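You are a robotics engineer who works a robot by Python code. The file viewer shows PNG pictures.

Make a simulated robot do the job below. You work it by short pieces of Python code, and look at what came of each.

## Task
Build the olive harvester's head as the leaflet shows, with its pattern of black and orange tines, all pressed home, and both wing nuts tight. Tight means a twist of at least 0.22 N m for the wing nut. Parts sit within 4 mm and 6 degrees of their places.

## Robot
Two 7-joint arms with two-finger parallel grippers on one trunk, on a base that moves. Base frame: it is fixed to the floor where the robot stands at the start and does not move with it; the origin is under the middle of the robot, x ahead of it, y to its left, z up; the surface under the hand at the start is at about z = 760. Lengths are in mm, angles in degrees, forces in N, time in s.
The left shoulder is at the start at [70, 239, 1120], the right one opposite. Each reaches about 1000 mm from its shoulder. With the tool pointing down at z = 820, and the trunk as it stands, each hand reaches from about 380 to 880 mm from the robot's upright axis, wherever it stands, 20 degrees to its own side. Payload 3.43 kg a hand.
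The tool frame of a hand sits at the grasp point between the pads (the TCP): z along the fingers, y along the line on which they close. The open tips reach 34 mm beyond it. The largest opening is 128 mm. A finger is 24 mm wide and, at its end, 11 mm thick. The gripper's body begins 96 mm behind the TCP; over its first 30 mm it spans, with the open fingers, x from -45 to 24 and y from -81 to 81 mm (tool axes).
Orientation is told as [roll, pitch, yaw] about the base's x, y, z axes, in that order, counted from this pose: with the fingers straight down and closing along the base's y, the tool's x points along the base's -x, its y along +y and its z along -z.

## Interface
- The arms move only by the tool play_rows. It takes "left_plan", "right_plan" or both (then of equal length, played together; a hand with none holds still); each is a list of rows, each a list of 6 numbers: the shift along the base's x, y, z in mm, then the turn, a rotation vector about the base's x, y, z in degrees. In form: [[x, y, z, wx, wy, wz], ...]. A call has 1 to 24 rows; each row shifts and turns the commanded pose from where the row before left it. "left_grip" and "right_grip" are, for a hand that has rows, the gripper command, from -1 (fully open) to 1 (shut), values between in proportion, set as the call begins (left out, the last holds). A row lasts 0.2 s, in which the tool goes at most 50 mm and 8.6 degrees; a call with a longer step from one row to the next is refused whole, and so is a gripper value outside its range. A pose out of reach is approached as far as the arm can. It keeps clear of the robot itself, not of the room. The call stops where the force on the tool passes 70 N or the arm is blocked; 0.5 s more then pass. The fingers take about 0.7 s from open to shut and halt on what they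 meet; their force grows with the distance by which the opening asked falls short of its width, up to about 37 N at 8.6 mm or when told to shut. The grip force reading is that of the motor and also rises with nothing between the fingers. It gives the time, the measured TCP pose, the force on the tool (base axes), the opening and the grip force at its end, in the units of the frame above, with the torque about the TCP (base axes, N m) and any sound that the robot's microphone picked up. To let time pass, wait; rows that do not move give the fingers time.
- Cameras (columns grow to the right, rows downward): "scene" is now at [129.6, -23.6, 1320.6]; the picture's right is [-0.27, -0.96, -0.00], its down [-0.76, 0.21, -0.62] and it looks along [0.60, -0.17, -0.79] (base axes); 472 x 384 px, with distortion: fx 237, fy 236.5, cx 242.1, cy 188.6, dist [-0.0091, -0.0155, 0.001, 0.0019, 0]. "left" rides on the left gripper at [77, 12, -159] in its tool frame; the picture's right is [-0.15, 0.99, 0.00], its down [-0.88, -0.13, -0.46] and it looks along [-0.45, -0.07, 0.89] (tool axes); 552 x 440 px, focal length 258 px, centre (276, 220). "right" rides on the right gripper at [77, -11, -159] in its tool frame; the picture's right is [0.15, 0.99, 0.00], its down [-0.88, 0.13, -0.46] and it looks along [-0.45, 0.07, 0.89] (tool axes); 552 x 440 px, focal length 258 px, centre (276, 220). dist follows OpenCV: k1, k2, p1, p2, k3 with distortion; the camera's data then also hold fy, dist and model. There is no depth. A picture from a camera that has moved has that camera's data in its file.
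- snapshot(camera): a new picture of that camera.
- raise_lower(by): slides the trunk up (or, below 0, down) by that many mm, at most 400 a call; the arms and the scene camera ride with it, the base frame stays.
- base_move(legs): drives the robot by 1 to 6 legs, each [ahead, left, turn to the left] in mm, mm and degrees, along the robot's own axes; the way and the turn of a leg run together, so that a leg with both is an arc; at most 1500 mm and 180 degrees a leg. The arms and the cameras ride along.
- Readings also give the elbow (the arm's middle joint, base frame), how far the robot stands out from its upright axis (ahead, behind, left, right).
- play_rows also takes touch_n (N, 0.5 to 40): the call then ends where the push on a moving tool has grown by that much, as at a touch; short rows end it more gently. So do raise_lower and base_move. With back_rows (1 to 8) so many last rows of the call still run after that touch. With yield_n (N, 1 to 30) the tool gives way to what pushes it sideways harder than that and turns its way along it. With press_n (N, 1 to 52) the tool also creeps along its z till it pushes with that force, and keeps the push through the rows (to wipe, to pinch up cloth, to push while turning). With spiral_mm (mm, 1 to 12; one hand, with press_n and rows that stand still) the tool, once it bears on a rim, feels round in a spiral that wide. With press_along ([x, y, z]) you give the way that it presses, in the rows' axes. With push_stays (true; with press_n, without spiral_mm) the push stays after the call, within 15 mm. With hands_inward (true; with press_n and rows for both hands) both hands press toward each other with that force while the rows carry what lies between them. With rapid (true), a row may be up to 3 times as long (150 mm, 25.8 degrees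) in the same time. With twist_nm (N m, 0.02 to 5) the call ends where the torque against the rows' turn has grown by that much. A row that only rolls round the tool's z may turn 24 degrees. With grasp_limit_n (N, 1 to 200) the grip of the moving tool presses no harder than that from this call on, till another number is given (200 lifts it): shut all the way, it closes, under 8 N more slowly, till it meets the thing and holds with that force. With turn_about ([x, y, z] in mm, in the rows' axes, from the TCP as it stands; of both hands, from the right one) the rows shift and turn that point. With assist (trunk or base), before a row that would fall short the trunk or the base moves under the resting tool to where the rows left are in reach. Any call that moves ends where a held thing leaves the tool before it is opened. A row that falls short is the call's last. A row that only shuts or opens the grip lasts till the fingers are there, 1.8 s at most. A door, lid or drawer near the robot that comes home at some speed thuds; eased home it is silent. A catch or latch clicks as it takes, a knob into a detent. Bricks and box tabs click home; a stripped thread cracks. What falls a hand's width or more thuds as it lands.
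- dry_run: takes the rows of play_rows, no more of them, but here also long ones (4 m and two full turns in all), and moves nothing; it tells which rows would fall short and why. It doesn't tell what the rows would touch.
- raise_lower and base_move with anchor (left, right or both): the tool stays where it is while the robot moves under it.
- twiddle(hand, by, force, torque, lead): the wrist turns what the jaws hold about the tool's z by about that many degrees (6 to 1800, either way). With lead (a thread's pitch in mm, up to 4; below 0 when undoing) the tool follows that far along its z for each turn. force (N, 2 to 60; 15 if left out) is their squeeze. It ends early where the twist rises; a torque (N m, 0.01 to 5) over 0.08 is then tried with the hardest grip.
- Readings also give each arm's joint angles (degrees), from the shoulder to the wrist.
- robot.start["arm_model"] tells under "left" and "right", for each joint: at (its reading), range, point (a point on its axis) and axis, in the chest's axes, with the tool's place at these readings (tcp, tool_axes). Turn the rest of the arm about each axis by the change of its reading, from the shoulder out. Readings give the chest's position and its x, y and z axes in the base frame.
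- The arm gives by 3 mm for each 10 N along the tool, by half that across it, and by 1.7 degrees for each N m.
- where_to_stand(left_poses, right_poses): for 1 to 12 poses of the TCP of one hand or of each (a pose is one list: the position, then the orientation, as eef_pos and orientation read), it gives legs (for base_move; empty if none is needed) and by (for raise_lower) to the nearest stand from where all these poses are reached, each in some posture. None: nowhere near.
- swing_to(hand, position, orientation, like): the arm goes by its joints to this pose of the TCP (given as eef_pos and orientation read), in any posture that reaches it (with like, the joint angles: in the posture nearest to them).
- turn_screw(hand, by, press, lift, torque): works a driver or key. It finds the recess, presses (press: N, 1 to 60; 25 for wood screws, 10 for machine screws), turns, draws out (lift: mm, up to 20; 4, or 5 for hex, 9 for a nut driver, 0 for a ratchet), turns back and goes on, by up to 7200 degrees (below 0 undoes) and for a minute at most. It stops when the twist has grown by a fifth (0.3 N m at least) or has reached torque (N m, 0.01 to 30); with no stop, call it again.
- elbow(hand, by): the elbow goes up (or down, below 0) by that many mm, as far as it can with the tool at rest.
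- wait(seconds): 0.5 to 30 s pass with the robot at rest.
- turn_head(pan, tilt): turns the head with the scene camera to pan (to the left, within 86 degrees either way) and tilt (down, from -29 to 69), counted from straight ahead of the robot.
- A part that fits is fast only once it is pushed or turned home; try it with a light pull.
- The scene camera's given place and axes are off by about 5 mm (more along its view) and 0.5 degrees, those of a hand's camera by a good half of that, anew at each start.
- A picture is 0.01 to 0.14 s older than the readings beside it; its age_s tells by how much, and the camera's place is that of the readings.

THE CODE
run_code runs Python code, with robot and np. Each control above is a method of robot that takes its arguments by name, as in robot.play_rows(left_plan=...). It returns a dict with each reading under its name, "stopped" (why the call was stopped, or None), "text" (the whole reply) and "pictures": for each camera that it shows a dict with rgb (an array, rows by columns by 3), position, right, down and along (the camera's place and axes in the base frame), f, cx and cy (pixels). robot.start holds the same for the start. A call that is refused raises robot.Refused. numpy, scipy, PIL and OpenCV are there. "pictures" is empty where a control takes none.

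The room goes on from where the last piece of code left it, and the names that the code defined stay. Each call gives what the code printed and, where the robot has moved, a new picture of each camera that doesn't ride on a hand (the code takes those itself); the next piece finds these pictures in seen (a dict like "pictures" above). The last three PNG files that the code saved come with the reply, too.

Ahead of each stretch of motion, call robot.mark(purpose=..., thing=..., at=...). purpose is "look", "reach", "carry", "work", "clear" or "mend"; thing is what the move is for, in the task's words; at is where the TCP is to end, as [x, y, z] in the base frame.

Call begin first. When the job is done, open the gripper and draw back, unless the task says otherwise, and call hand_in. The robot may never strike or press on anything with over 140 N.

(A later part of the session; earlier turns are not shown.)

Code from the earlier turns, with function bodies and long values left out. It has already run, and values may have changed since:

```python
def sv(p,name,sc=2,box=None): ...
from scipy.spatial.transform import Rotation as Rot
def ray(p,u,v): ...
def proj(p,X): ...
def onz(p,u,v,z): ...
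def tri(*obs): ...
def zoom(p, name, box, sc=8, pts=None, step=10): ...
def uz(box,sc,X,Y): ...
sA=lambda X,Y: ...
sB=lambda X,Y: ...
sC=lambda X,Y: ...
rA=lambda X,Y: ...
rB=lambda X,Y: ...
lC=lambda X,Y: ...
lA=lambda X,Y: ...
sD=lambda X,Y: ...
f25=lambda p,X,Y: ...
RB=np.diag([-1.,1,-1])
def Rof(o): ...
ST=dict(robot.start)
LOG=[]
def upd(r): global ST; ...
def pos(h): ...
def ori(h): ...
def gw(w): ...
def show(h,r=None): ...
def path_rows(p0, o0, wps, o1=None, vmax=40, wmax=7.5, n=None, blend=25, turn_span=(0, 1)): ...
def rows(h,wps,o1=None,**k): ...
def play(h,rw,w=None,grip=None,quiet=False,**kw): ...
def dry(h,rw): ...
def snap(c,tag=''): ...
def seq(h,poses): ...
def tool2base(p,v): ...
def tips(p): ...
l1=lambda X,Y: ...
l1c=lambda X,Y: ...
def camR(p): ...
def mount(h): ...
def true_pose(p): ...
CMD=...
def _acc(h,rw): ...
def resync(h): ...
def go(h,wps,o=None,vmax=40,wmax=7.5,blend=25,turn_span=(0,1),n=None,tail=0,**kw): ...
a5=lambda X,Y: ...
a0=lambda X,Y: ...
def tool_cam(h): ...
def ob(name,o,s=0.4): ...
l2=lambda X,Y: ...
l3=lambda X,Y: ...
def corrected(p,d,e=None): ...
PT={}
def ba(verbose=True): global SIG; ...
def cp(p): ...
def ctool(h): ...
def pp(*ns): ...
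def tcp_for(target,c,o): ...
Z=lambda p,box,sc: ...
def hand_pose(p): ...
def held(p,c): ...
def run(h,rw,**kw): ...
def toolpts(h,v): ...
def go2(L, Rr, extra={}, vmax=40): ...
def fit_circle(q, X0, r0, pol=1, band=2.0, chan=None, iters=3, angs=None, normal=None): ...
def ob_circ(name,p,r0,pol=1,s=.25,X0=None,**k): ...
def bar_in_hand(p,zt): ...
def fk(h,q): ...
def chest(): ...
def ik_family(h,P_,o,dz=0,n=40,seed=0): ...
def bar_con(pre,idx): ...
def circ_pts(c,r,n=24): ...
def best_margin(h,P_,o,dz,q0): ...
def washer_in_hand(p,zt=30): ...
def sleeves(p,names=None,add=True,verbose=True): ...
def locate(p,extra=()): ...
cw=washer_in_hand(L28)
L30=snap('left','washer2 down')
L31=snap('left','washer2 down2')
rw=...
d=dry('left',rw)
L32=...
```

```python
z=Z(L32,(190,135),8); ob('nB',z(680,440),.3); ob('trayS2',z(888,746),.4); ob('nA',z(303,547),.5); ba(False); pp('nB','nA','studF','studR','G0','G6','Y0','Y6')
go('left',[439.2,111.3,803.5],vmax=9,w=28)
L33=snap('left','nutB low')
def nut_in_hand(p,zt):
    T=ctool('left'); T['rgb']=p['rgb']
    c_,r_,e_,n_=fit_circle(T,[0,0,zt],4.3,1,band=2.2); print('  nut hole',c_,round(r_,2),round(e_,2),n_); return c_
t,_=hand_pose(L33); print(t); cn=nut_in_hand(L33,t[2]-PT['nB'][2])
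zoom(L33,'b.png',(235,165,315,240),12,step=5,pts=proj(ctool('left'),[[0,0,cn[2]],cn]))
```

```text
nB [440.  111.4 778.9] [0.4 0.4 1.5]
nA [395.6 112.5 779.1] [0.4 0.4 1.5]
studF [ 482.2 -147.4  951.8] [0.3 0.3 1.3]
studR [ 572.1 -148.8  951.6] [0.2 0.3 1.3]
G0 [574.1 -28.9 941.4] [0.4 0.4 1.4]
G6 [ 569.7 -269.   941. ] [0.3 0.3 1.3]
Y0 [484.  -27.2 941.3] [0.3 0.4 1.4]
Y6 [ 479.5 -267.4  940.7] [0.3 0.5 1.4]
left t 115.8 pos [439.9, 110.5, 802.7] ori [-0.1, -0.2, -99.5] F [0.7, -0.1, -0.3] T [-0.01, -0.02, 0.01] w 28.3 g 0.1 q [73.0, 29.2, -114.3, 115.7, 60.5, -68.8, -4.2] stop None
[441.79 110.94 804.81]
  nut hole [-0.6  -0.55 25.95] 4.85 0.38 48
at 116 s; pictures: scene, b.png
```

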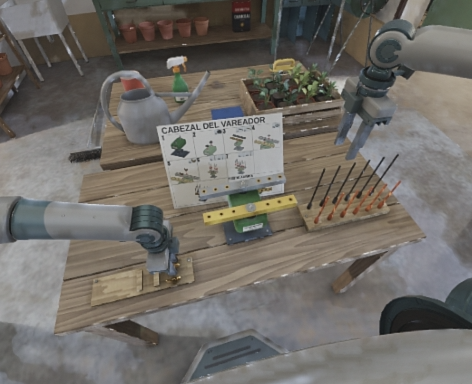

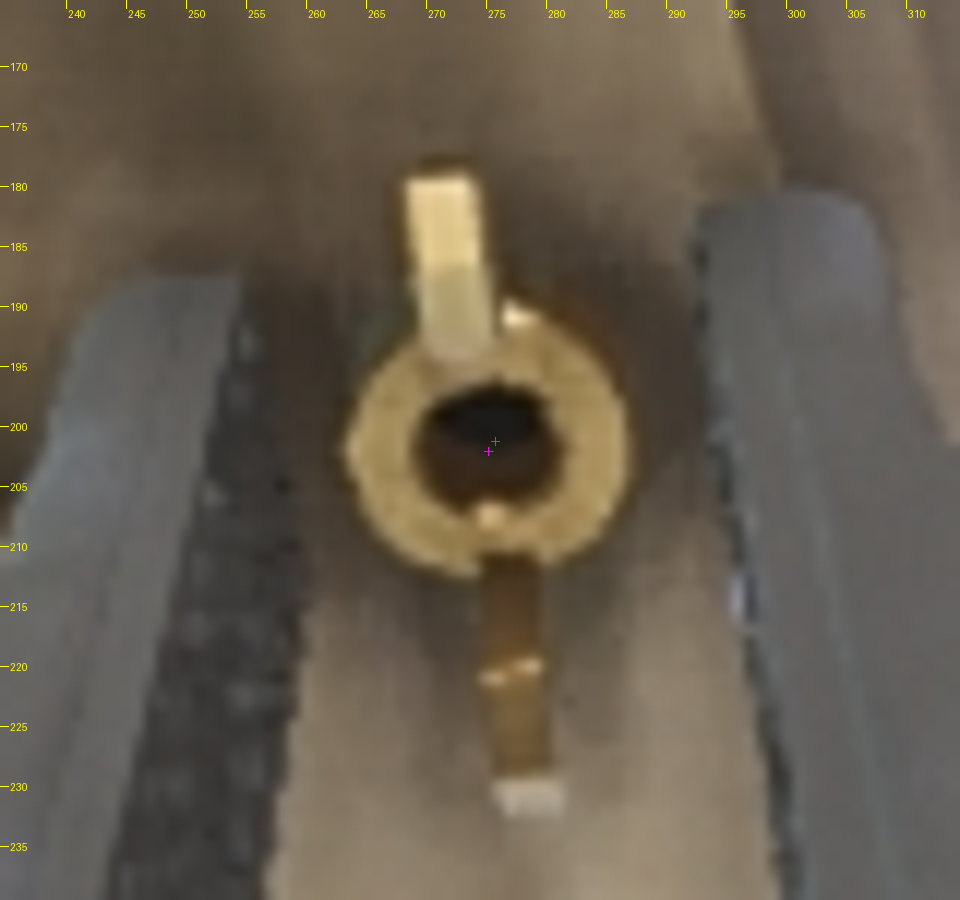

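```python
run('left',[[0]*6],grip=1,grasp_limit_n=30)
L34=snap('left','nutB held'); cn=nut_in_hand(L34,25)
zoom(L34,'a.png',(245,170,305,240),12,step=5,pts=proj(ctool('left'),np.r_[[[0,0,25]],circ_pts([0,0,25],9,12)]))
robot.mark(purpose='carry',thing='wing nut',at=[572.1,-148.8,988])
p=CMD['left'][0]
rw=path_rows(*CMD['left'],[[p[0],p[1],900],[520,-20,1020],[571.8,-148.6,1025],[571.8,-148.6,992]],[0,0,70],vmax=38,wmax=8.5,blend=22,turn_span=(.03,.97))
print(len(rw))
if len(rw)<=24: dry('left',rw)
```

```text
left t 116.8 pos [439.7, 110.0, 803.2] ori [0.4, -0.2, -99.7] F [-0.2, 0.5, -0.1] T [0.01, 0.0, -0.02] w 18.0 g 29.0 q [72.9, 29.2, -114.3, 116.1, 59.9, -68.9, -3.7] stop None
  nut hole [ 0.5   0.03 25.  ] 4.93 0.43 48
23
23 rows: every row is in reach
at 117 s; pictures: scene, a.png
```

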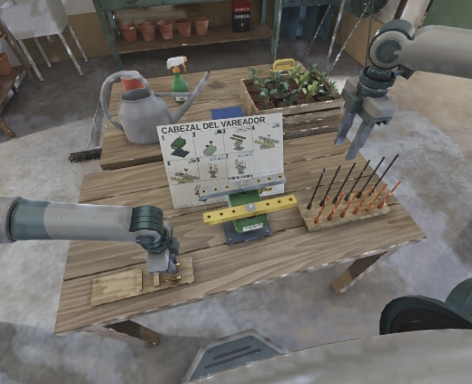

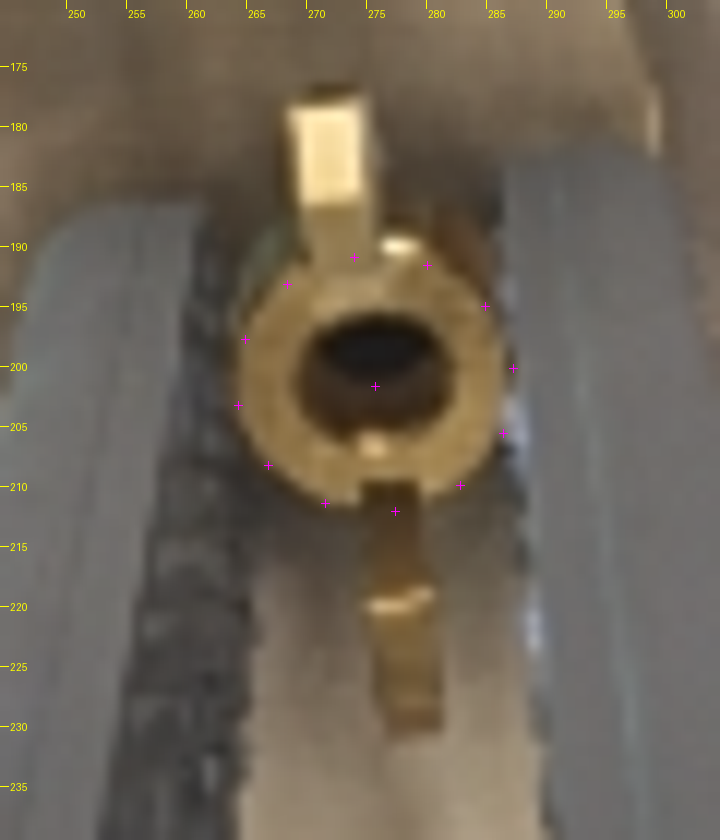

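```python
run('left',rw)
L35=snap('left','nutB over rear'); sleeves(L35,verbose=False); locate(L35)
cn=nut_in_hand(L35,25); cnb=np.array([.5,0,35.5]); t,R=hand_pose(L35)
print('nut bottom',held(L35,cnb),'stud',PT['studR'],'hand',t,Rot.from_matrix(R@RB).as_euler('xyz',degrees=True),CMD['left'])
sv(L35,'a.png',2); zoom(L35,'b.png',(245,160,305,240),12,step=5,pts=proj(cp(L35),[PT['studR']]))
```

```text
left t 121.9 pos [571.4, -151.2, 992.2] ori [0.3, 0.0, 70.1] F [-0.2, 0.5, 0.4] T [-0.01, 0.01, 0.0] w 18.0 g 29.2 q [80.8, -3.5, -88.6, 78.9, 80.6, -90.2, 152.4] stop None
   eps [-0.18 -0.06  1.03  0.06  0.02  0.02] rms 0.54 n 8
  nut hole [ 0.33 -0.04 25.  ] 5.07 0.33 48
nut bottom [ 570.83 -151.25  956.92] stud [ 572.1  -148.8   951.61] hand [ 571.21 -150.92  992.42] [ 0.38 -0.09 70.08] [array([ 571.8, -148.6,  992. ]), array([ 0.,  0., 70.])]
at 122 s; pictures: scene, a.png, b.png
```

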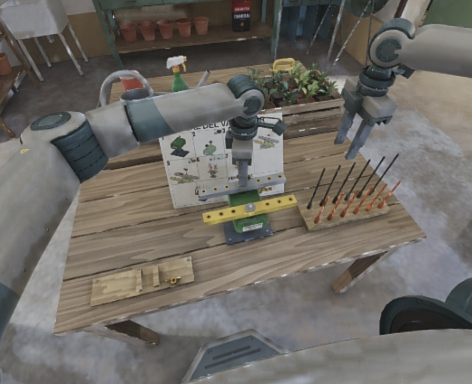

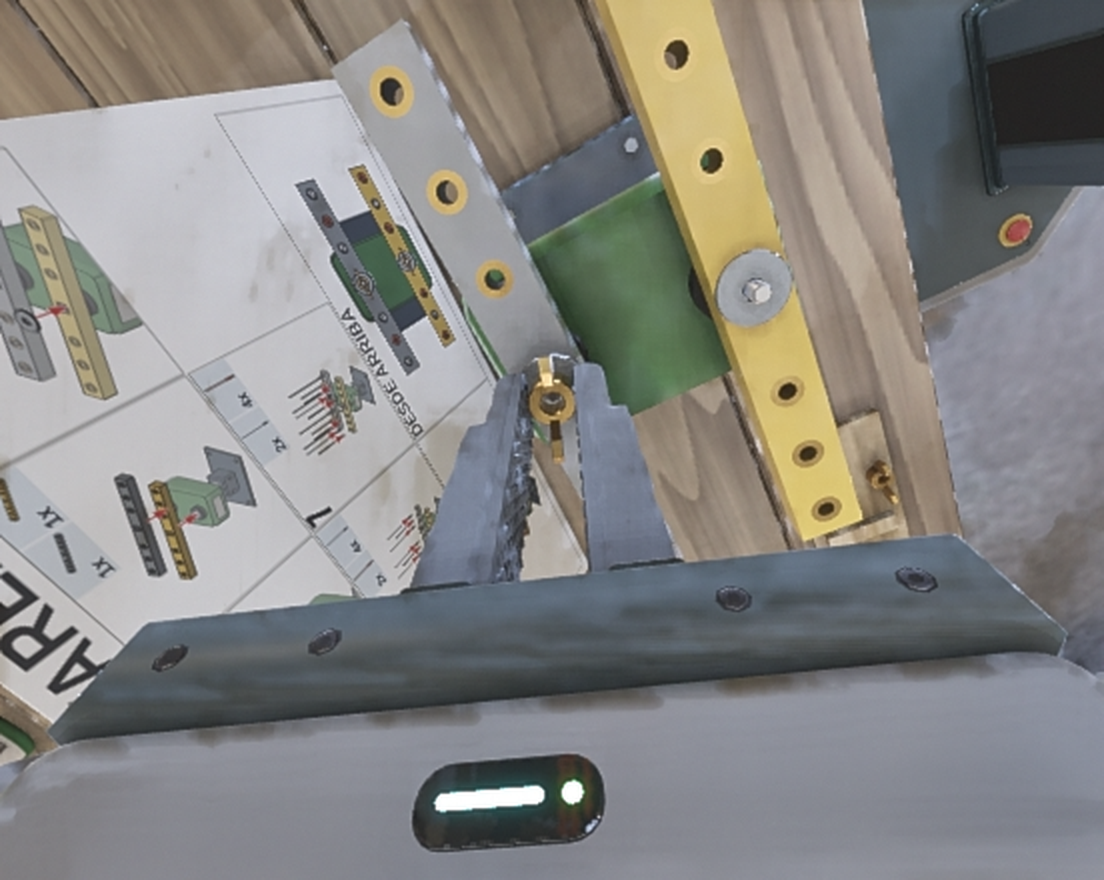

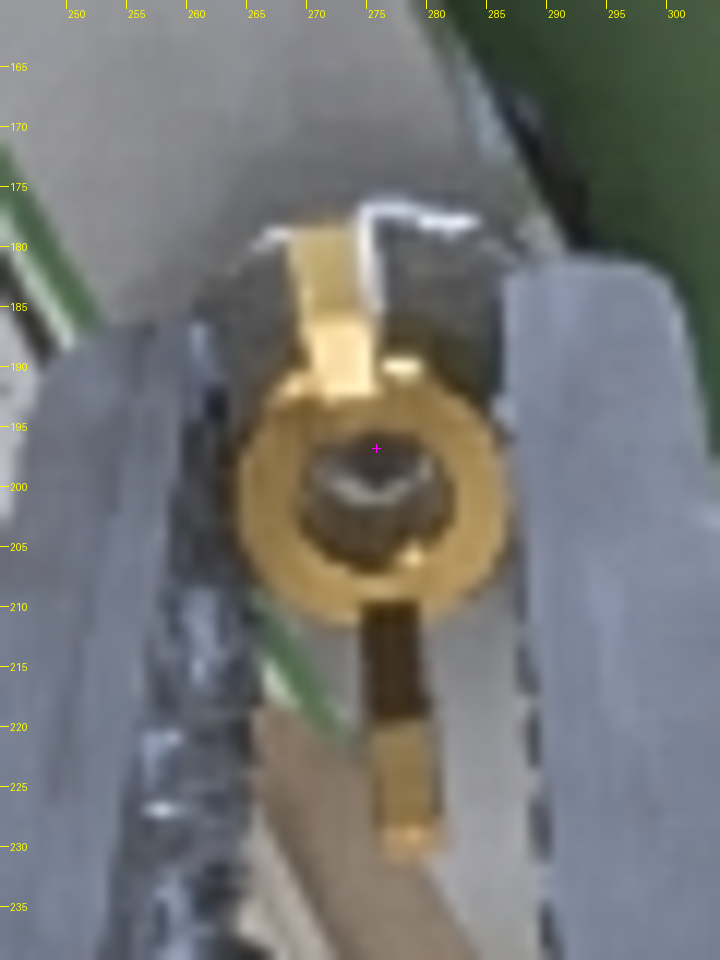

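```python
run('left',[[.4,.6,-1.5,0,0,0],[.1,.3,-1.5,0,0,0]])
L36=snap('left','nutB over rear 2'); sleeves(L36,verbose=False); locate(L36); t,R=hand_pose(L36)
print('nut bottom',held(L36,cnb),'stud',PT['studR'],'hand',t,Rot.from_matrix(R@RB).as_euler('xyz',degrees=True),CMD['left'])
```

```text
left t 122.6 pos [572.3, -150.4, 989.9] ori [0.3, 0.0, 70.0] F [0.2, -0.6, -0.6] T [0.03, 0.01, -0.01] w 18.0 g 29.4 q [80.5, -3.4, -88.7, 78.8, 80.4, -90.0, 152.1] stop None
   eps [ 0.31  0.2  -0.2   0.05 -0.03 -0.03] rms 0.35 n 7
nut bottom [ 571.64 -150.09  953.67] stud [ 572.1  -148.8   951.61] hand [ 571.93 -149.74  989.17] [ 0.26 -0.12 70.02] [array([ 572.3, -147.7,  989. ]), array([ 0.,  0., 70.])]
at 123 s; pictures: scene
```

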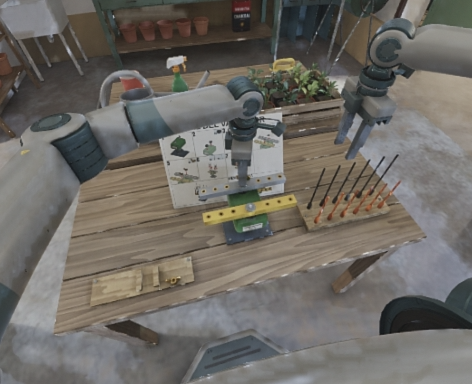

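```python
run('left',[[.3,1.0,-1,0,0,0]]+[[0,0,-1,0,0,0]]*7,touch_n=3)
L37=snap('left','nutB on rear'); sleeves(L37,verbose=False); locate(L37); t,R=hand_pose(L37)
print('nut bottom',held(L37,cnb),'stud',PT['studR'],'hand',t,Rot.from_matrix(R@RB).as_euler('xyz',degrees=True),CMD['left'])
cn=nut_in_hand(L37,25); zoom(L37,'b.png',(245,160,305,240),12,step=5,pts=proj(cp(L37),[PT['studR']]))
```

```text
left t 124.8 pos [572.8, -146.8, 983.9] ori [0.2, -0.1, 70.0] F [0.5, -2.5, 0.6] T [-0.01, -0.06, 0.0] w 18.0 g 28.7 q [80.0, -3.1, -88.9, 79.0, 79.8, -89.7, 152.1] stop stopped in row 8 (left hand): the force on the tool changed by as much as was asked; the commanded pose now lies on the row's line, as far along as the tool got
   >> ["stopped in row 8 (left hand): the force on the tool changed by as much as was asked; the commanded pose now lies on the row's line, as far along as the tool got"]
   eps [-0.6   0.8   0.65  0.12  0.05 -0.02] rms 0.66 n 7
nut bottom [ 572.24 -148.16  947.74] stud [ 572.1  -148.8   951.61] hand [ 572.52 -147.85  983.24] [ 0.25 -0.18 70.01] [array([ 572.6, -146.7,  983.9]), array([ 0.,  0., 70.])]
  nut hole [ 1.88  0.07 25.  ] 5.3 0.37 47
at 125 s; pictures: scene, b.png
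```

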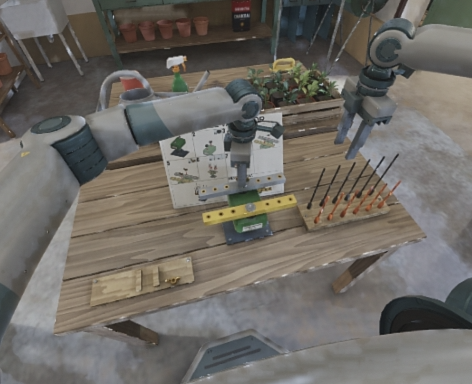

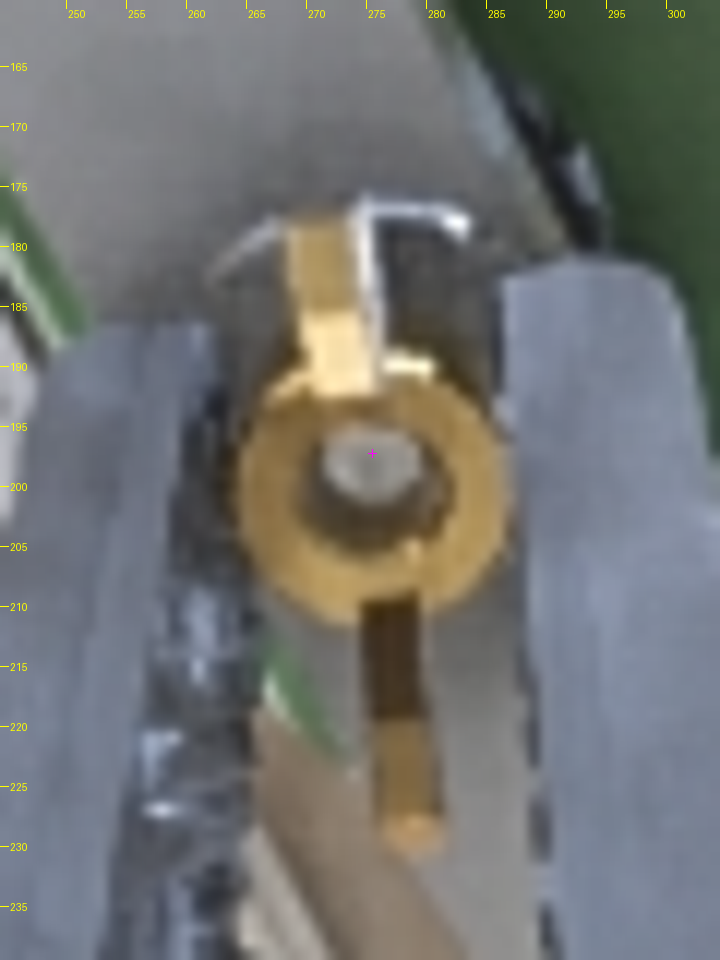

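```python
run('left',[[.1,-1.1,0,0,0,0]]+[[0,0,-.8,0,0,0]]*6,touch_n=4)
r=upd(robot.wait(seconds=.5)); show('left')
L38=snap('left','nutB on rear 2'); sleeves(L38,verbose=False); locate(L38); t,R=hand_pose(L38)
print('nut bottom',held(L38,cnb),'hand',t,Rot.from_matrix(R@RB).as_euler('xyz',degrees=True),CMD['left'])
zoom(L38,'b.png',(245,160,305,240),12,step=5,pts=proj(cp(L38),[PT['studR']]))
```

```text
left t 126.2 pos [572.9, -146.9, 983.9] ori [0.3, -0.1, 70.0] F [-0.6, 2.9, 1.3] T [0.01, 0.01, 0.01] w 18.0 g 29.2 q [80.0, -3.3, -88.9, 78.6, 79.9, -89.8, 151.9] stop stopped in row 4 (left hand): the force on the tool changed by as much as was asked; the commanded pose now lies on the row's line, as far along as the tool got
   >> ["stopped in row 4 (left hand): the force on the tool changed by as much as was asked; the commanded pose now lies on the row's line, as far along as the tool got"]
left t 126.7 pos [572.9, -146.9, 983.9] ori [0.3, -0.2, 70.0] F [-0.4, 2.3, 0.7] T [0.05, -0.03, 0.02] w 18.0 g 29.1 q [80.0, -3.3, -88.9, 78.6, 79.9, -89.8, 151.9] stop None
   eps [-0.19  0.03  0.2   0.02  0.01  0.04] rms 0.39 n 7
nut bottom [ 572.24 -148.11  947.84] hand [ 572.56 -147.83  983.34] [ 0.32 -0.21 70.01] [array([ 572.62, -146.93,  983.9 ]), array([ 0.,  0., 70.])]
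at 127 s; pictures: scene, b.png
```

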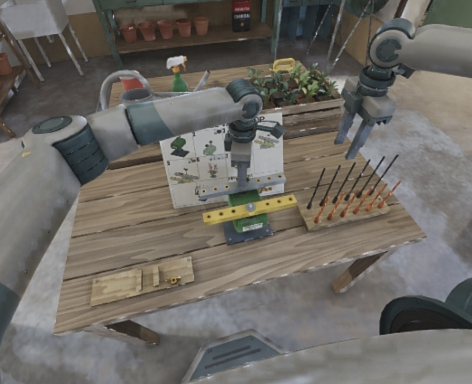

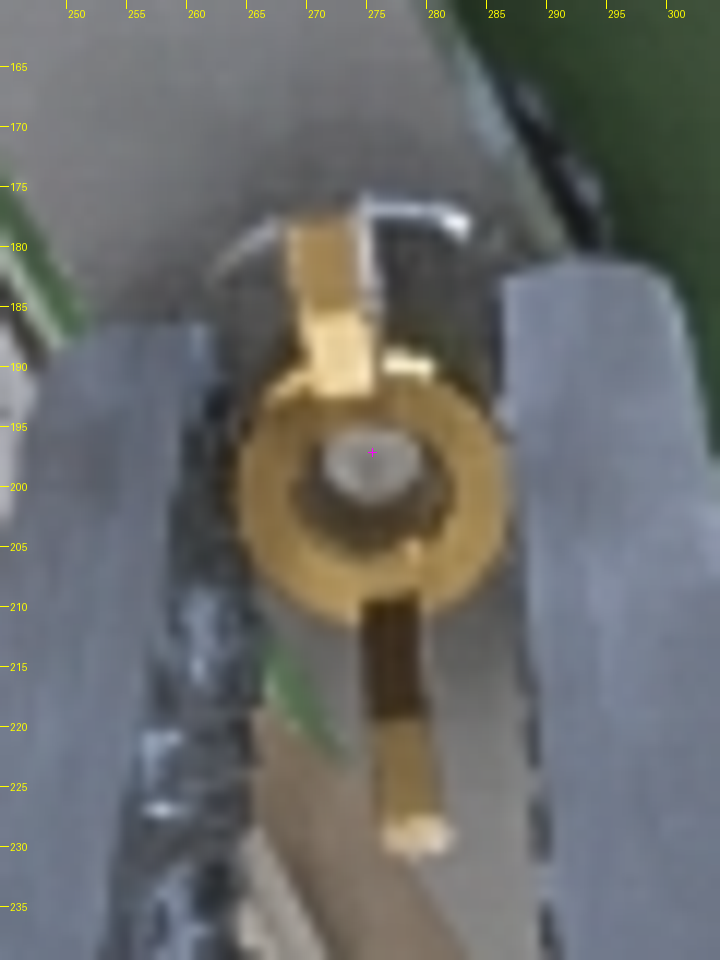

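```python
robot.mark(purpose='work',thing='wing nut',at=[572.5,-147.5,979])
rw=[[0,.5,0,0,0,-6]]+[[0,0,0,0,0,-22]]*14
d=dry('left',rw)
r=play('left',rw,press_n=3,twist_nm=0.12); print(r['text'])
L39=snap('left','nutB turn1'); sleeves(L39,verbose=False); locate(L39); t,R=hand_pose(L39)
print('hand',t,Rot.from_matrix(R@RB).as_euler('xyz',degrees=True))
zoom(L39,'b.png',(245,160,305,240),10,step=5,pts=proj(cp(L39),[PT['studR']]))
```

```text
15 rows: every row is in reach
left t 131.3 pos [572.3, -148.4, 980.4] ori [0.2, -0.6, 116.2] F [-3.6, 1.6, 3.6] T [0.01, 0.03, 0.06] w 18.0 g 29.2 q [83.3, -3.5, -93.7, 78.2, 84.4, -85.7, -161.7] stop None
clock: 131.3
left_eef_pos: [572.3, -148.4, 980.4]
left_orientation: [0.2, -0.6, 116.2]
left_contact_force: [-3.6, 1.6, 3.6]
left_torque: [0.01, 0.03, 0.06]
left_gripper_width: 18.0
left_grasp_force: 29.2
left_joint angles: [83.3, -3.5, -93.7, 78.2, 84.4, -85.7, -161.7]
left_elbow: [490.0, 180.9, 1247.7]
right_eef_pos: [521.5, -421.3, 1089.5]
right_orientation: [0.2, -0.1, 88.8]
right_contact_force: [0.1, 0.0, -0.1]
right_torque: [0.03, -0.03, -0.03]
right_gripper_width: 50.1
right_grasp_force: 0.2
right_joint angles: [111.7, 67.8, -113.4, 113.0, 96.2, -84.0, -45.7]
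right_elbow: [250.4, -624.5, 1358.5]
left joints allow a turn about the tool's z of: [10.0, -340.0]
trunk travel left (down, up): [-783.0, 157.0]
robot x, y, heading: [-1.5, -1.2, 0.1]
stands out: [642.0, 299.0, 300.0, 708.0]
chest position: [4.3, -3.2, 1302.4]
chest axes: [[1.0, 0.0, -0.0034], [0.0, 1.0, 0.0021], [0.0034, -0.0021, 1.0]]
head pan, tilt: [-15.6, 51.6]
   eps [-0.23 -0.54 -0.57  0.01 -0.05  0.07] rms 0.59 n 7
hand [ 571.79 -147.94  981.74] [  0.31  -0.59 116.14]
at 131 s; pictures: scene, b.png
```

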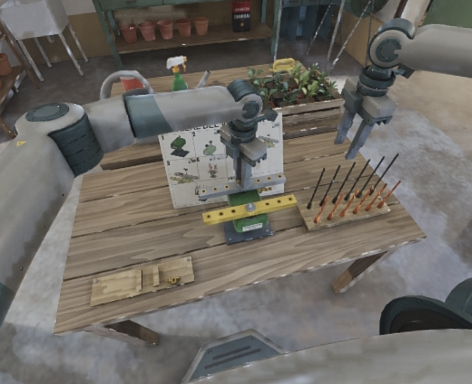

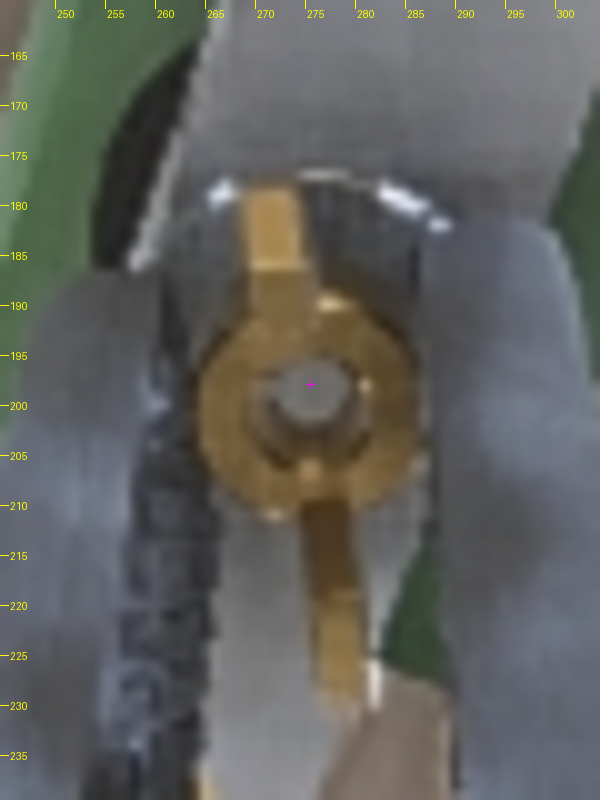

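```python
def stroke(dxy=(0,0),dz=0,tw=.12,back=180,fwd=180,lim=30):
    n=int(np.ceil(back/23.5)); 
    play('left',[[0]*6,[dxy[0],dxy[1],dz,0,0,6]]+[[0,0,0,0,0,(back-6)/n]]*n,w=52,quiet=True)
    a=(pos('left'),ori('left')[2],ST['left_torque'][2])
    n=int(np.ceil(fwd/23.5))
    r=play('left',[[0]*6]+[[0,0,0,0,0,-fwd/n]]*n,grip=1,grasp_limit_n=lim,twist_nm=tw,quiet=True)
    print('open at',a,end=' -> '); show('left')
    ex=[l for l in r['text'].split('\n') if not l.startswith(('clock','left_','right_','trunk travel','robot x','stands out','chest ','head pan','left joints','right joints'))]
    if ex: print('   >>',ex)
    return r
r=stroke((-.3,-.3),0.8)
L40=snap('left','nutB turn2'); sleeves(L40,verbose=False); locate(L40); t,R=hand_pose(L40)
print('hand',t,Rot.from_matrix(R@RB).as_euler('xyz',degrees=True))
zoom(L40,'b.png',(245,160,305,240),10,step=5,pts=proj(cp(L40),[PT['studR']]))
```

```text
open at (array([ 573.5, -149. ,  981.8]), np.float64(-63.5), 0.02) -> left t 137.3 pos [570.7, -148.2, 981.3] ori [0.0, -0.3, 115.9] F [-1.0, -0.2, 0.5] T [-0.04, -0.01, 0.03] w 18.1 g 29.0 q [82.2, -3.4, -93.0, 78.5, 82.9, -86.1, -161.7] stop None
   eps [-0.98 -0.44 -0.19  0.    0.01  0.04] rms 0.62 n 7
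hand [ 571.84 -148.43  981.28] [  0.11  -0.38 115.96]
at 137 s; pictures: scene, b.png
```

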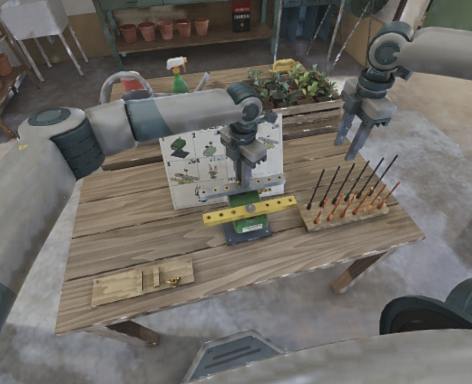

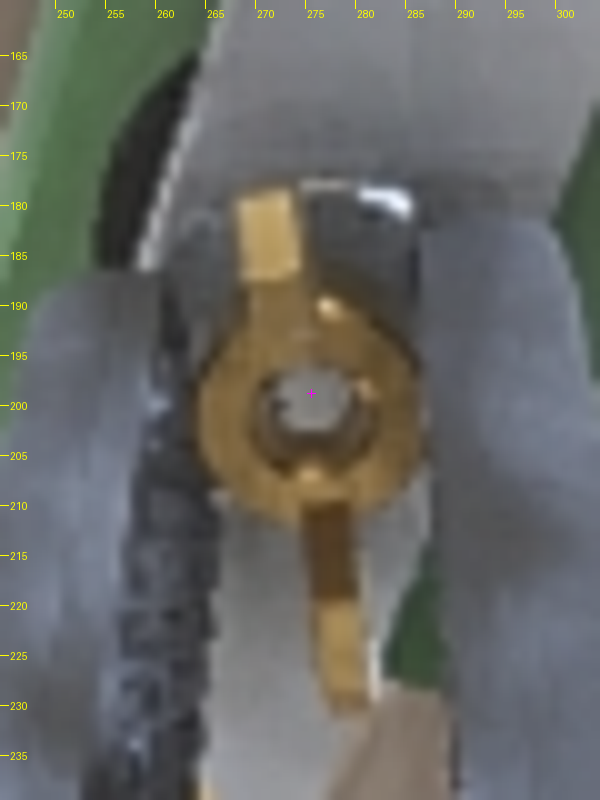

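```python
for k in range(5):
    r=stroke((0,0),-.6 if pos('left')[2]>979 else 0)
    if r['stopped']: break
L41=snap('left','nutB turn3'); sleeves(L41,verbose=False); locate(L41); t,R=hand_pose(L41)
print('hand',t,Rot.from_matrix(R@RB).as_euler('xyz',degrees=True))
zoom(L41,'b.png',(245,160,305,240),10,step=5,pts=proj(cp(L41),[PT['studR']]))
```

```text
open at (array([ 572.3, -148.8,  980.6]), np.float64(-63.7), -0.05) -> left t 143.3 pos [571.9, -148.7, 980.9] ori [0.3, -0.6, 115.7] F [-4.6, 1.0, 0.7] T [0.01, 0.03, 0.03] w 17.8 g 29.4 q [81.7, -3.6, -93.1, 77.7, 82.8, -86.1, -162.5] stop None
open at (array([ 572.2, -148.6,  981.1]), np.float64(-63.9), 0.0) -> left t 150.3 pos [571.8, -149.2, 980.3] ori [0.2, -0.5, 115.8] F [-1.6, -3.4, 0.0] T [-0.16, 0.06, 0.04] w 17.8 g 28.2 q [81.4, -3.4, -92.6, 78.1, 82.3, -86.3, -162.2] stop None
open at (array([ 572.3, -147.1,  979.7]), np.float64(-63.9), 0.04) -> left t 156.7 pos [570.9, -148.2, 979.1] ori [0.4, -0.3, 116.1] F [-2.3, 0.0, -0.4] T [-0.02, -0.05, 0.03] w 17.9 g 29.3 q [81.6, -3.5, -93.3, 78.0, 82.5, -85.7, -161.9] stop None
open at (array([ 570.9, -148. ,  978.7]), np.float64(-63.8), -0.01) -> left t 163.3 pos [572.5, -148.8, 977.8] ori [0.2, -0.5, 116.0] F [-1.5, 2.2, -0.6] T [0.08, 0.06, 0.02] w 17.8 g 29.5 q [81.3, -3.6, -93.2, 77.8, 82.2, -85.8, -162.1] stop None
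open at (array([ 573. , -149.4,  980.2]), np.float64(-63.7), 0.01) -> left t 169.6 pos [572.0, -148.9, 979.0] ori [0.2, -0.6, 116.0] F [-2.7, 0.2, 0.0] T [0.03, 0.05, 0.08] w 18.0 g 29.1 q [81.8, -3.6, -93.2, 78.0, 82.6, -85.9, -161.9] stop None
   eps [ 0.28  0.4  -0.02  0.09 -0.05  0.09] rms 0.57 n 7
hand [ 572.32 -148.9   979.42] [  0.1   -0.52 116.08]
at 170 s; pictures: scene, b.png
```

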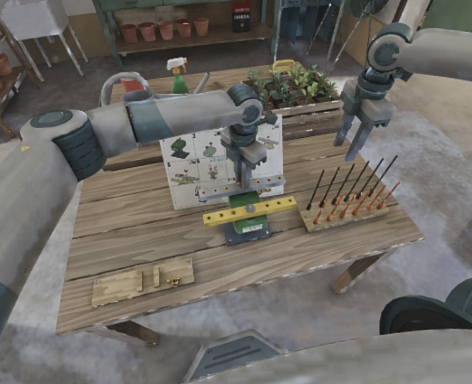

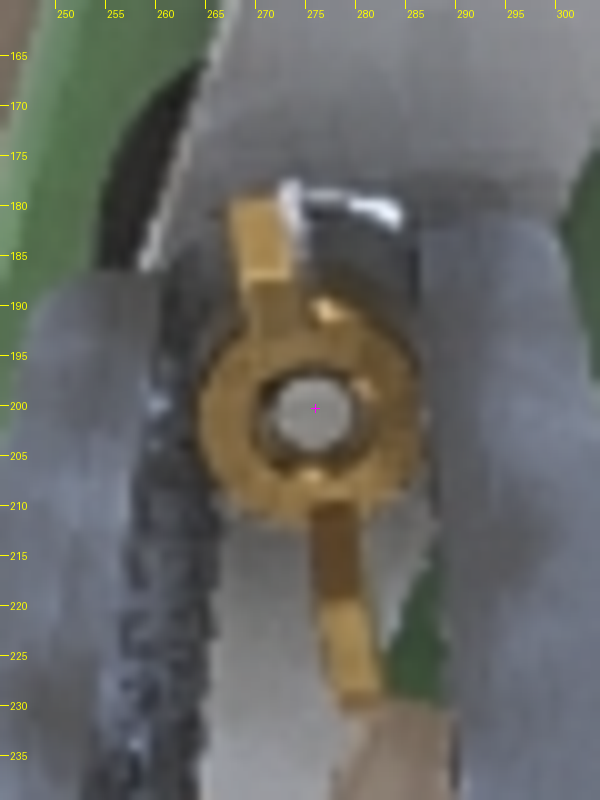

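```python
for k in range(3):
    r=stroke((0,0),0,tw=.13,lim=200)
    if r['stopped']: break
L42=snap('left','nutB turn4'); 
zoom(L42,'b.png',(245,160,305,240),10,step=5,pts=proj(cp(L42),[PT['studR']]))
```

```text
open at (array([ 572. , -149.4,  979. ]), np.float64(-64.0), -0.03) -> left t 174.7 pos [571.8, -149.1, 978.8] ori [-0.1, -0.3, -138.0] F [-0.7, 0.2, 0.4] T [0.01, 0.11, -0.1] w 16.4 g 36.7 q [78.2, -3.3, -88.1, 78.5, 78.0, -89.9, -56.3] stop stopped in row 6 (left hand): the torque grew by the amount asked; the commanded pose is now the measured one
   >> ['stopped in row 6 (left hand): the torque grew by the amount asked; the commanded pose is now the measured one']
at 175 s; pictures: scene, b.png
```

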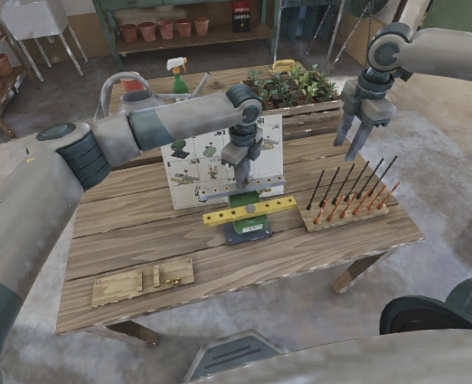

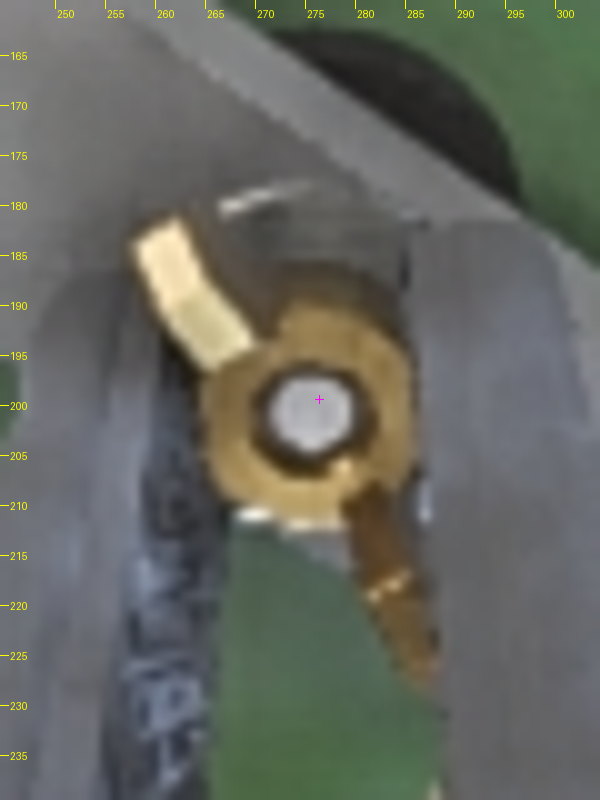

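```python
def wing_pic(name,tag):
    p=snap('left',tag); zoom(p,name,(245,160,305,240),8,step=5); return p
for k in range(6):
    r=play('left',[[0,0,0,0,0,-1.5]]*4+[[0]*6]*2,twist_nm=0.42)
    if r['stopped'] or ST['left_torque'][2]>.3: break
print(r['text'][-300:])
L43=wing_pic('a.png','nutB tight1')
```

```text
left t 176.0 pos [571.8, -149.2, 978.8] ori [-0.3, 0.0, -143.0] F [-1.2, 2.2, 0.9] T [-0.01, -0.05, 0.11] w 16.4 g 36.8 q [78.4, -3.5, -88.4, 78.2, 78.2, -89.9, -61.5] stop None
left t 177.3 pos [571.6, -149.2, 978.8] ori [-0.2, 0.1, -149.2] F [-1.3, 2.0, -0.5] T [0.08, 0.04, 0.12] w 16.5 g 36.9 q [78.6, -3.4, -88.7, 78.5, 78.3, -89.7, -67.3] stop None
left t 178.6 pos [571.8, -149.0, 978.8] ori [-0.1, -0.5, -155.1] F [-2.2, -0.1, 0.1] T [0.0, 0.07, 0.14] w 16.5 g 36.7 q [78.7, -3.3, -88.8, 78.3, 78.8, -89.4, -73.6] stop None
left t 179.9 pos [571.7, -149.0, 978.7] ori [0.0, -0.3, -161.1] F [-2.4, 0.9, -0.5] T [-0.03, 0.04, 0.16] w 16.5 g 37.1 q [79.8, -3.3, -90.0, 78.3, 80.0, -88.4, -79.3] stop None
left t 181.2 pos [571.7, -149.1, 978.7] ori [-0.2, -0.2, -166.9] F [-0.9, 1.8, 0.0] T [-0.03, 0.12, 0.14] w 16.5 g 37.0 q [79.9, -3.4, -90.3, 78.4, 80.1, -88.3, -84.9] stop None
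left t 182.5 pos [571.7, -149.0, 978.7] ori [-0.2, -0.3, -172.9] F [-2.6, 2.4, 0.4] T [-0.04, 0.03, 0.15] w 16.5 g 36.7 q [80.1, -3.4, -90.4, 78.3, 80.3, -88.2, -91.0] stop None
ol's z of: [80.0, -280.0]
trunk travel left (down, up): [-790.0, 150.0]
robot x, y, heading: [-1.5, -1.2, 0.1]
stands out: [673.0, 299.0, 300.0, 708.0]
chest position: [5.9, -3.2, 1306.6]
chest axes: [[1.0, 0.0001, -0.0038], [-0.0001, 1.0, 0.002], [0.0038, -0.002, 1.0]]
head pan, tilt: [-15.6, 51.6]
at 183 s; pictures: scene, a.png
```

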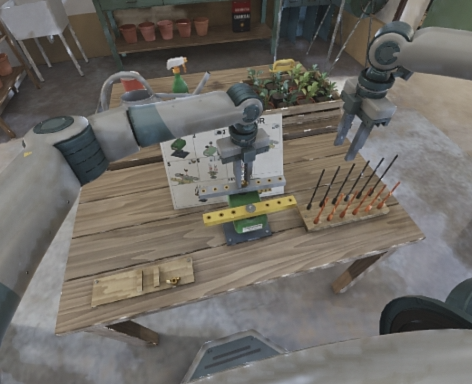

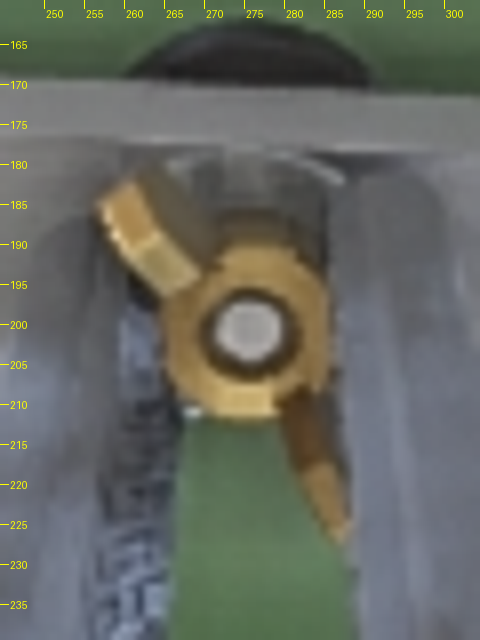

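```python
for k in range(2):
    r=play('left',[[0,0,0,0,0,-4.5]]*8+[[0]*6]*3,twist_nm=0.25)
    if r['stopped'] or ST['left_torque'][2]>.31: break
r=upd(robot.wait(seconds=1)); show('left')
L44=wing_pic('a.png','nutB tight2')
```

```text
left t 186.0 pos [571.8, -148.9, 978.6] ori [-0.1, -0.3, 150.7] F [-1.8, 2.4, 0.8] T [0.05, 0.03, 0.18] w 16.9 g 36.7 q [80.8, -3.5, -91.5, 78.2, 81.2, -87.4, -127.3] stop None
left t 190.2 pos [571.8, -148.8, 978.5] ori [0.0, -0.3, 119.9] F [2.0, -2.4, -0.4] T [-0.02, -0.09, 0.03] w 17.0 g 36.9 q [81.4, -3.4, -92.7, 78.5, 81.9, -86.2, -157.7] stop stopped in row 8 (left hand): the torque grew by the amount asked; the commanded pose is now the measured one
left t 191.2 pos [571.8, -148.8, 978.5] ori [0.0, -0.3, 120.0] F [1.7, -1.5, 0.5] T [0.01, -0.15, 0.06] w 17.0 g 36.6 q [81.4, -3.4, -92.7, 78.5, 81.9, -86.2, -157.6] stop None
at 191 s; pictures: scene, a.png
```

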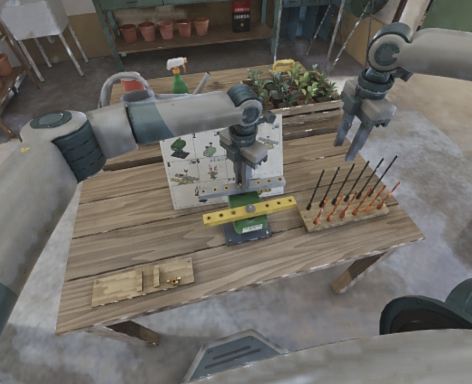

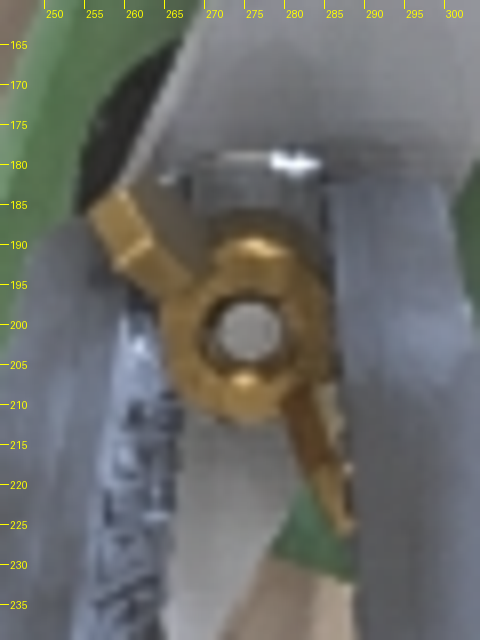

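```python
for k in range(5):
    r=play('left',[[0,0,0,0,0,-1]]*2+[[0]*6]*4)
    if r['stopped'] or ST['left_torque'][2]>.29: break
L45=wing_pic('a.png','nutB tight3')
```

```text
left t 192.4 pos [571.8, -148.8, 978.5] ori [0.1, -0.3, 119.3] F [1.3, -3.0, 0.0] T [-0.05, -0.04, 0.49] w 16.8 g 36.8 q [81.5, -3.4, -92.7, 78.6, 81.9, -86.2, -158.4] stop None
at 192 s; pictures: scene, a.png
```

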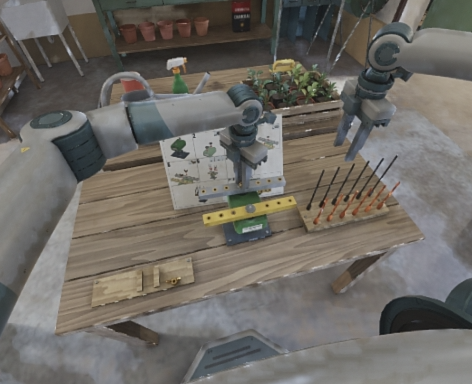

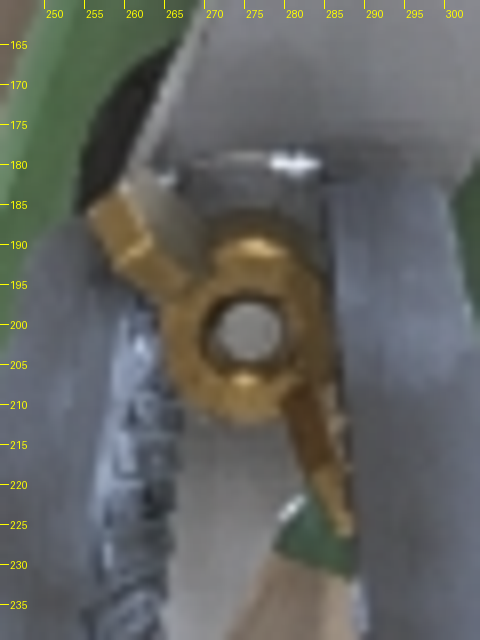

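```python
def extra_lines(t): return [l for l in t.split('\n') if not l.startswith(('clock','left_','right_','trunk travel','robot x','stands out','chest ','head pan','left joints','right joints'))]
print([ (i,extra_lines(t)) for i,t in enumerate(LOG) if any('sound' in l or 'hear' in l or 'crack' in l or 'click' in l for l in extra_lines(t))])
CMD['left']=[pos('left'),np.array([0,-.3,118.])]
robot.mark(purpose='clear',thing='wing nut',at=[572,-149,1020])
run('left',[[0]*6],w=46)
robot.mark(purpose='reach',thing='second wing nut',at=[395.6,112.5,804])
rw=path_rows(*CMD['left'],[[572,-149,1025],[450,50,1010],[395.5,112.5,910],[395.5,112.5,832]],[0,0,-91],vmax=38,wmax=8.5,blend=25,turn_span=(.05,.97))
d=dry('left',rw)
if 'every row' in d['text']:
    run('left',rw)
    L46=snap('left','nutA pre'); print(hand_pose(L46)[0],CMD['left'])
    zoom(L46,'b.png',(210,135,365,260),7,pts=proj(cp(L46),[PT[n] for n in('nA','trayS2')]))
```

```text
[]
left t 193.0 pos [571.5, -148.2, 980.3] ori [0.1, -0.4, 118.4] F [0.6, -0.3, 0.0] T [0.02, 0.02, 0.01] w 45.8 g 0.0 q [81.5, -3.4, -92.7, 78.6, 82.1, -86.4, -159.2] stop None
21 rows: every row is in reach
left t 197.7 pos [395.8, 112.0, 833.9] ori [0.0, 0.0, -90.8] F [-0.4, 0.6, -0.2] T [0.01, -0.03, 0.0] w 45.8 g 0.0 q [55.9, 33.8, -92.9, 124.9, 54.1, -88.6, 1.5] stop None
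[395.95 112.28 833.79] [array([395.5, 112.5, 832. ]), array([  0.,   0., -91.])]
at 198 s; pictures: scene, b.png
```

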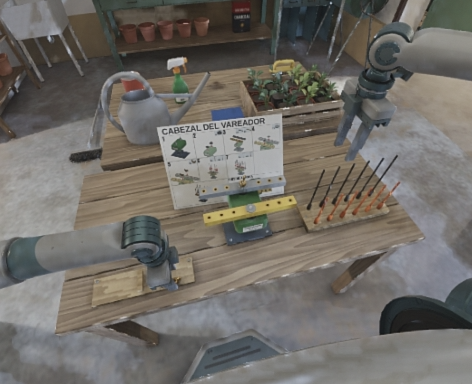

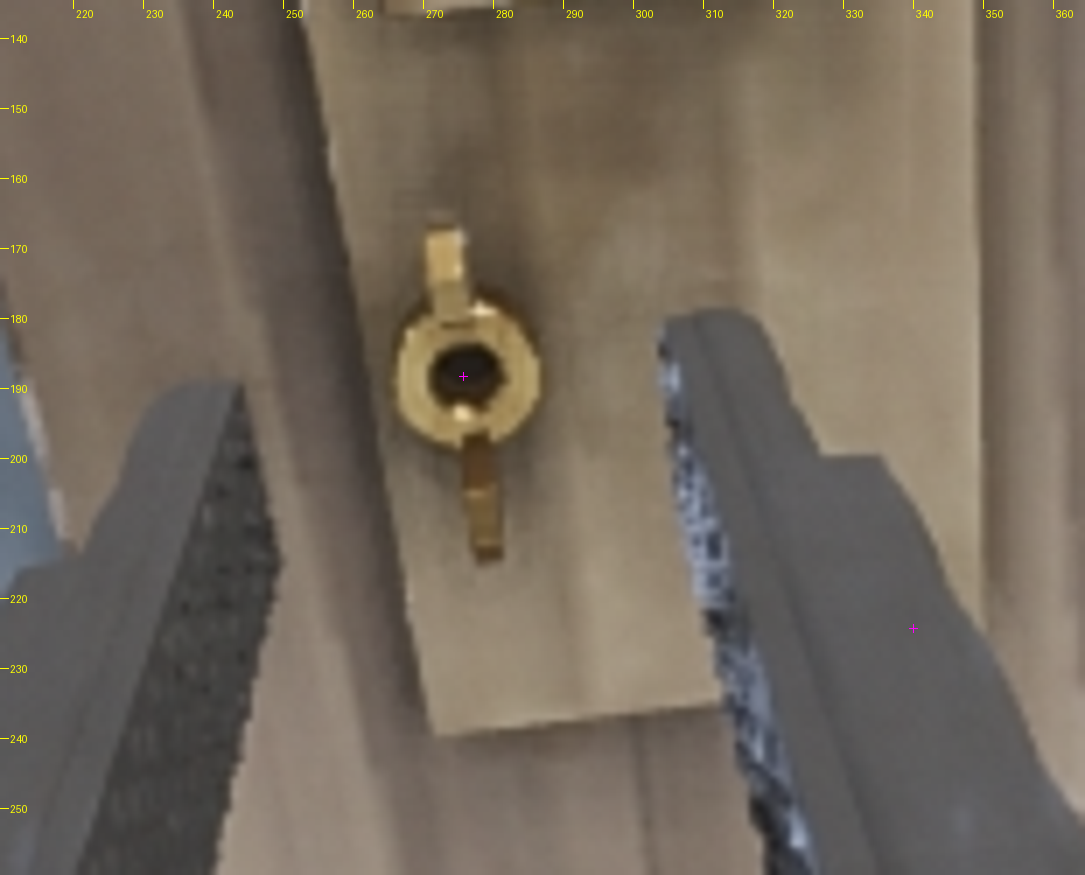

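```python
go('left',[395.6,112.7,803.7],vmax=10,w=32)
run('left',[[0]*6],grip=1,grasp_limit_n=30)
L47=snap('left','nutA held'); cn=nut_in_hand(L47,25)
zoom(L47,'a.png',(245,170,305,240),10,step=5,pts=proj(ctool('left'),np.r_[[[0,0,25]],circ_pts([0,0,25],9,12)]))
if 16<ST['left_gripper_width']<19:
    robot.mark(purpose='carry',thing='second wing nut',at=[482.2,-147.4,984])
    p=CMD['left'][0]
    rw=path_rows(*CMD['left'],[[p[0],p[1],900],[455,-20,1020],[482.2,-146.8,1025],[482.2,-146.8,990]],[0,0,55],vmax=36,wmax=8.5,blend=22,turn_span=(.03,.93))
    if 'every row' in dry('left',rw)['text']:
        run('left',rw)
        L48=snap('left','nutA over front'); sleeves(L48,verbose=False); locate(L48)
        cn2=nut_in_hand(L48,25); cnb=np.array([cn[0],0,35.5]); t,R=hand_pose(L48)
        print('nut bottom',held(L48,cnb),'stud',PT['studF'],'hand',t,Rot.from_matrix(R@RB).as_euler('xyz',degrees=True),CMD['left'])
        sv(L48,'b.png',2); zoom(L48,'c.png',(245,160,305,240),10,step=5,pts=proj(cp(L48),[PT['studF']]))
```

```text
left t 198.9 pos [395.6, 114.0, 806.3] ori [-0.2, 0.2, -91.0] F [1.0, -0.7, 0.0] T [-0.01, -0.01, 0.01] w 31.9 g 0.1 q [53.8, 33.5, -94.1, 121.8, 51.5, -86.2, -0.1] stop None
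left t 200.3 pos [395.8, 113.8, 806.2] ori [-0.2, 0.3, -91.0] F [0.2, 0.8, 1.5] T [0.05, 0.0, 0.03] w 17.9 g 29.2 q [53.8, 33.4, -94.1, 121.7, 51.6, -86.4, -0.1] stop None
  nut hole [-0.77 -0.13 25.  ] 4.87 0.39 48
21 rows: every row is in reach
left t 205.8 pos [481.4, -147.3, 991.7] ori [-0.2, 0.1, 54.8] F [-0.1, -0.2, -1.5] T [0.0, 0.04, 0.03] w 17.9 g 28.6 q [73.0, -1.9, -83.3, 96.3, 73.4, -98.5, 150.7] stop None
   eps [-1.51  0.33  2.47 -0.13 -0.4   0.05] rms 3.27 n 7
  nut hole [-0.61 -0.02 25.  ] 5.18 0.12 48
nut bottom [ 482.09 -146.02  958.64] stud [ 482.18 -147.37  951.76] hand [ 481.32 -146.51  994.14] [-0.56 -0.12 54.89] [array([ 482.2, -146.8,  990. ]), array([ 0.,  0., 55.])]
at 206 s; pictures: scene, a.png, b.png, c.png
```

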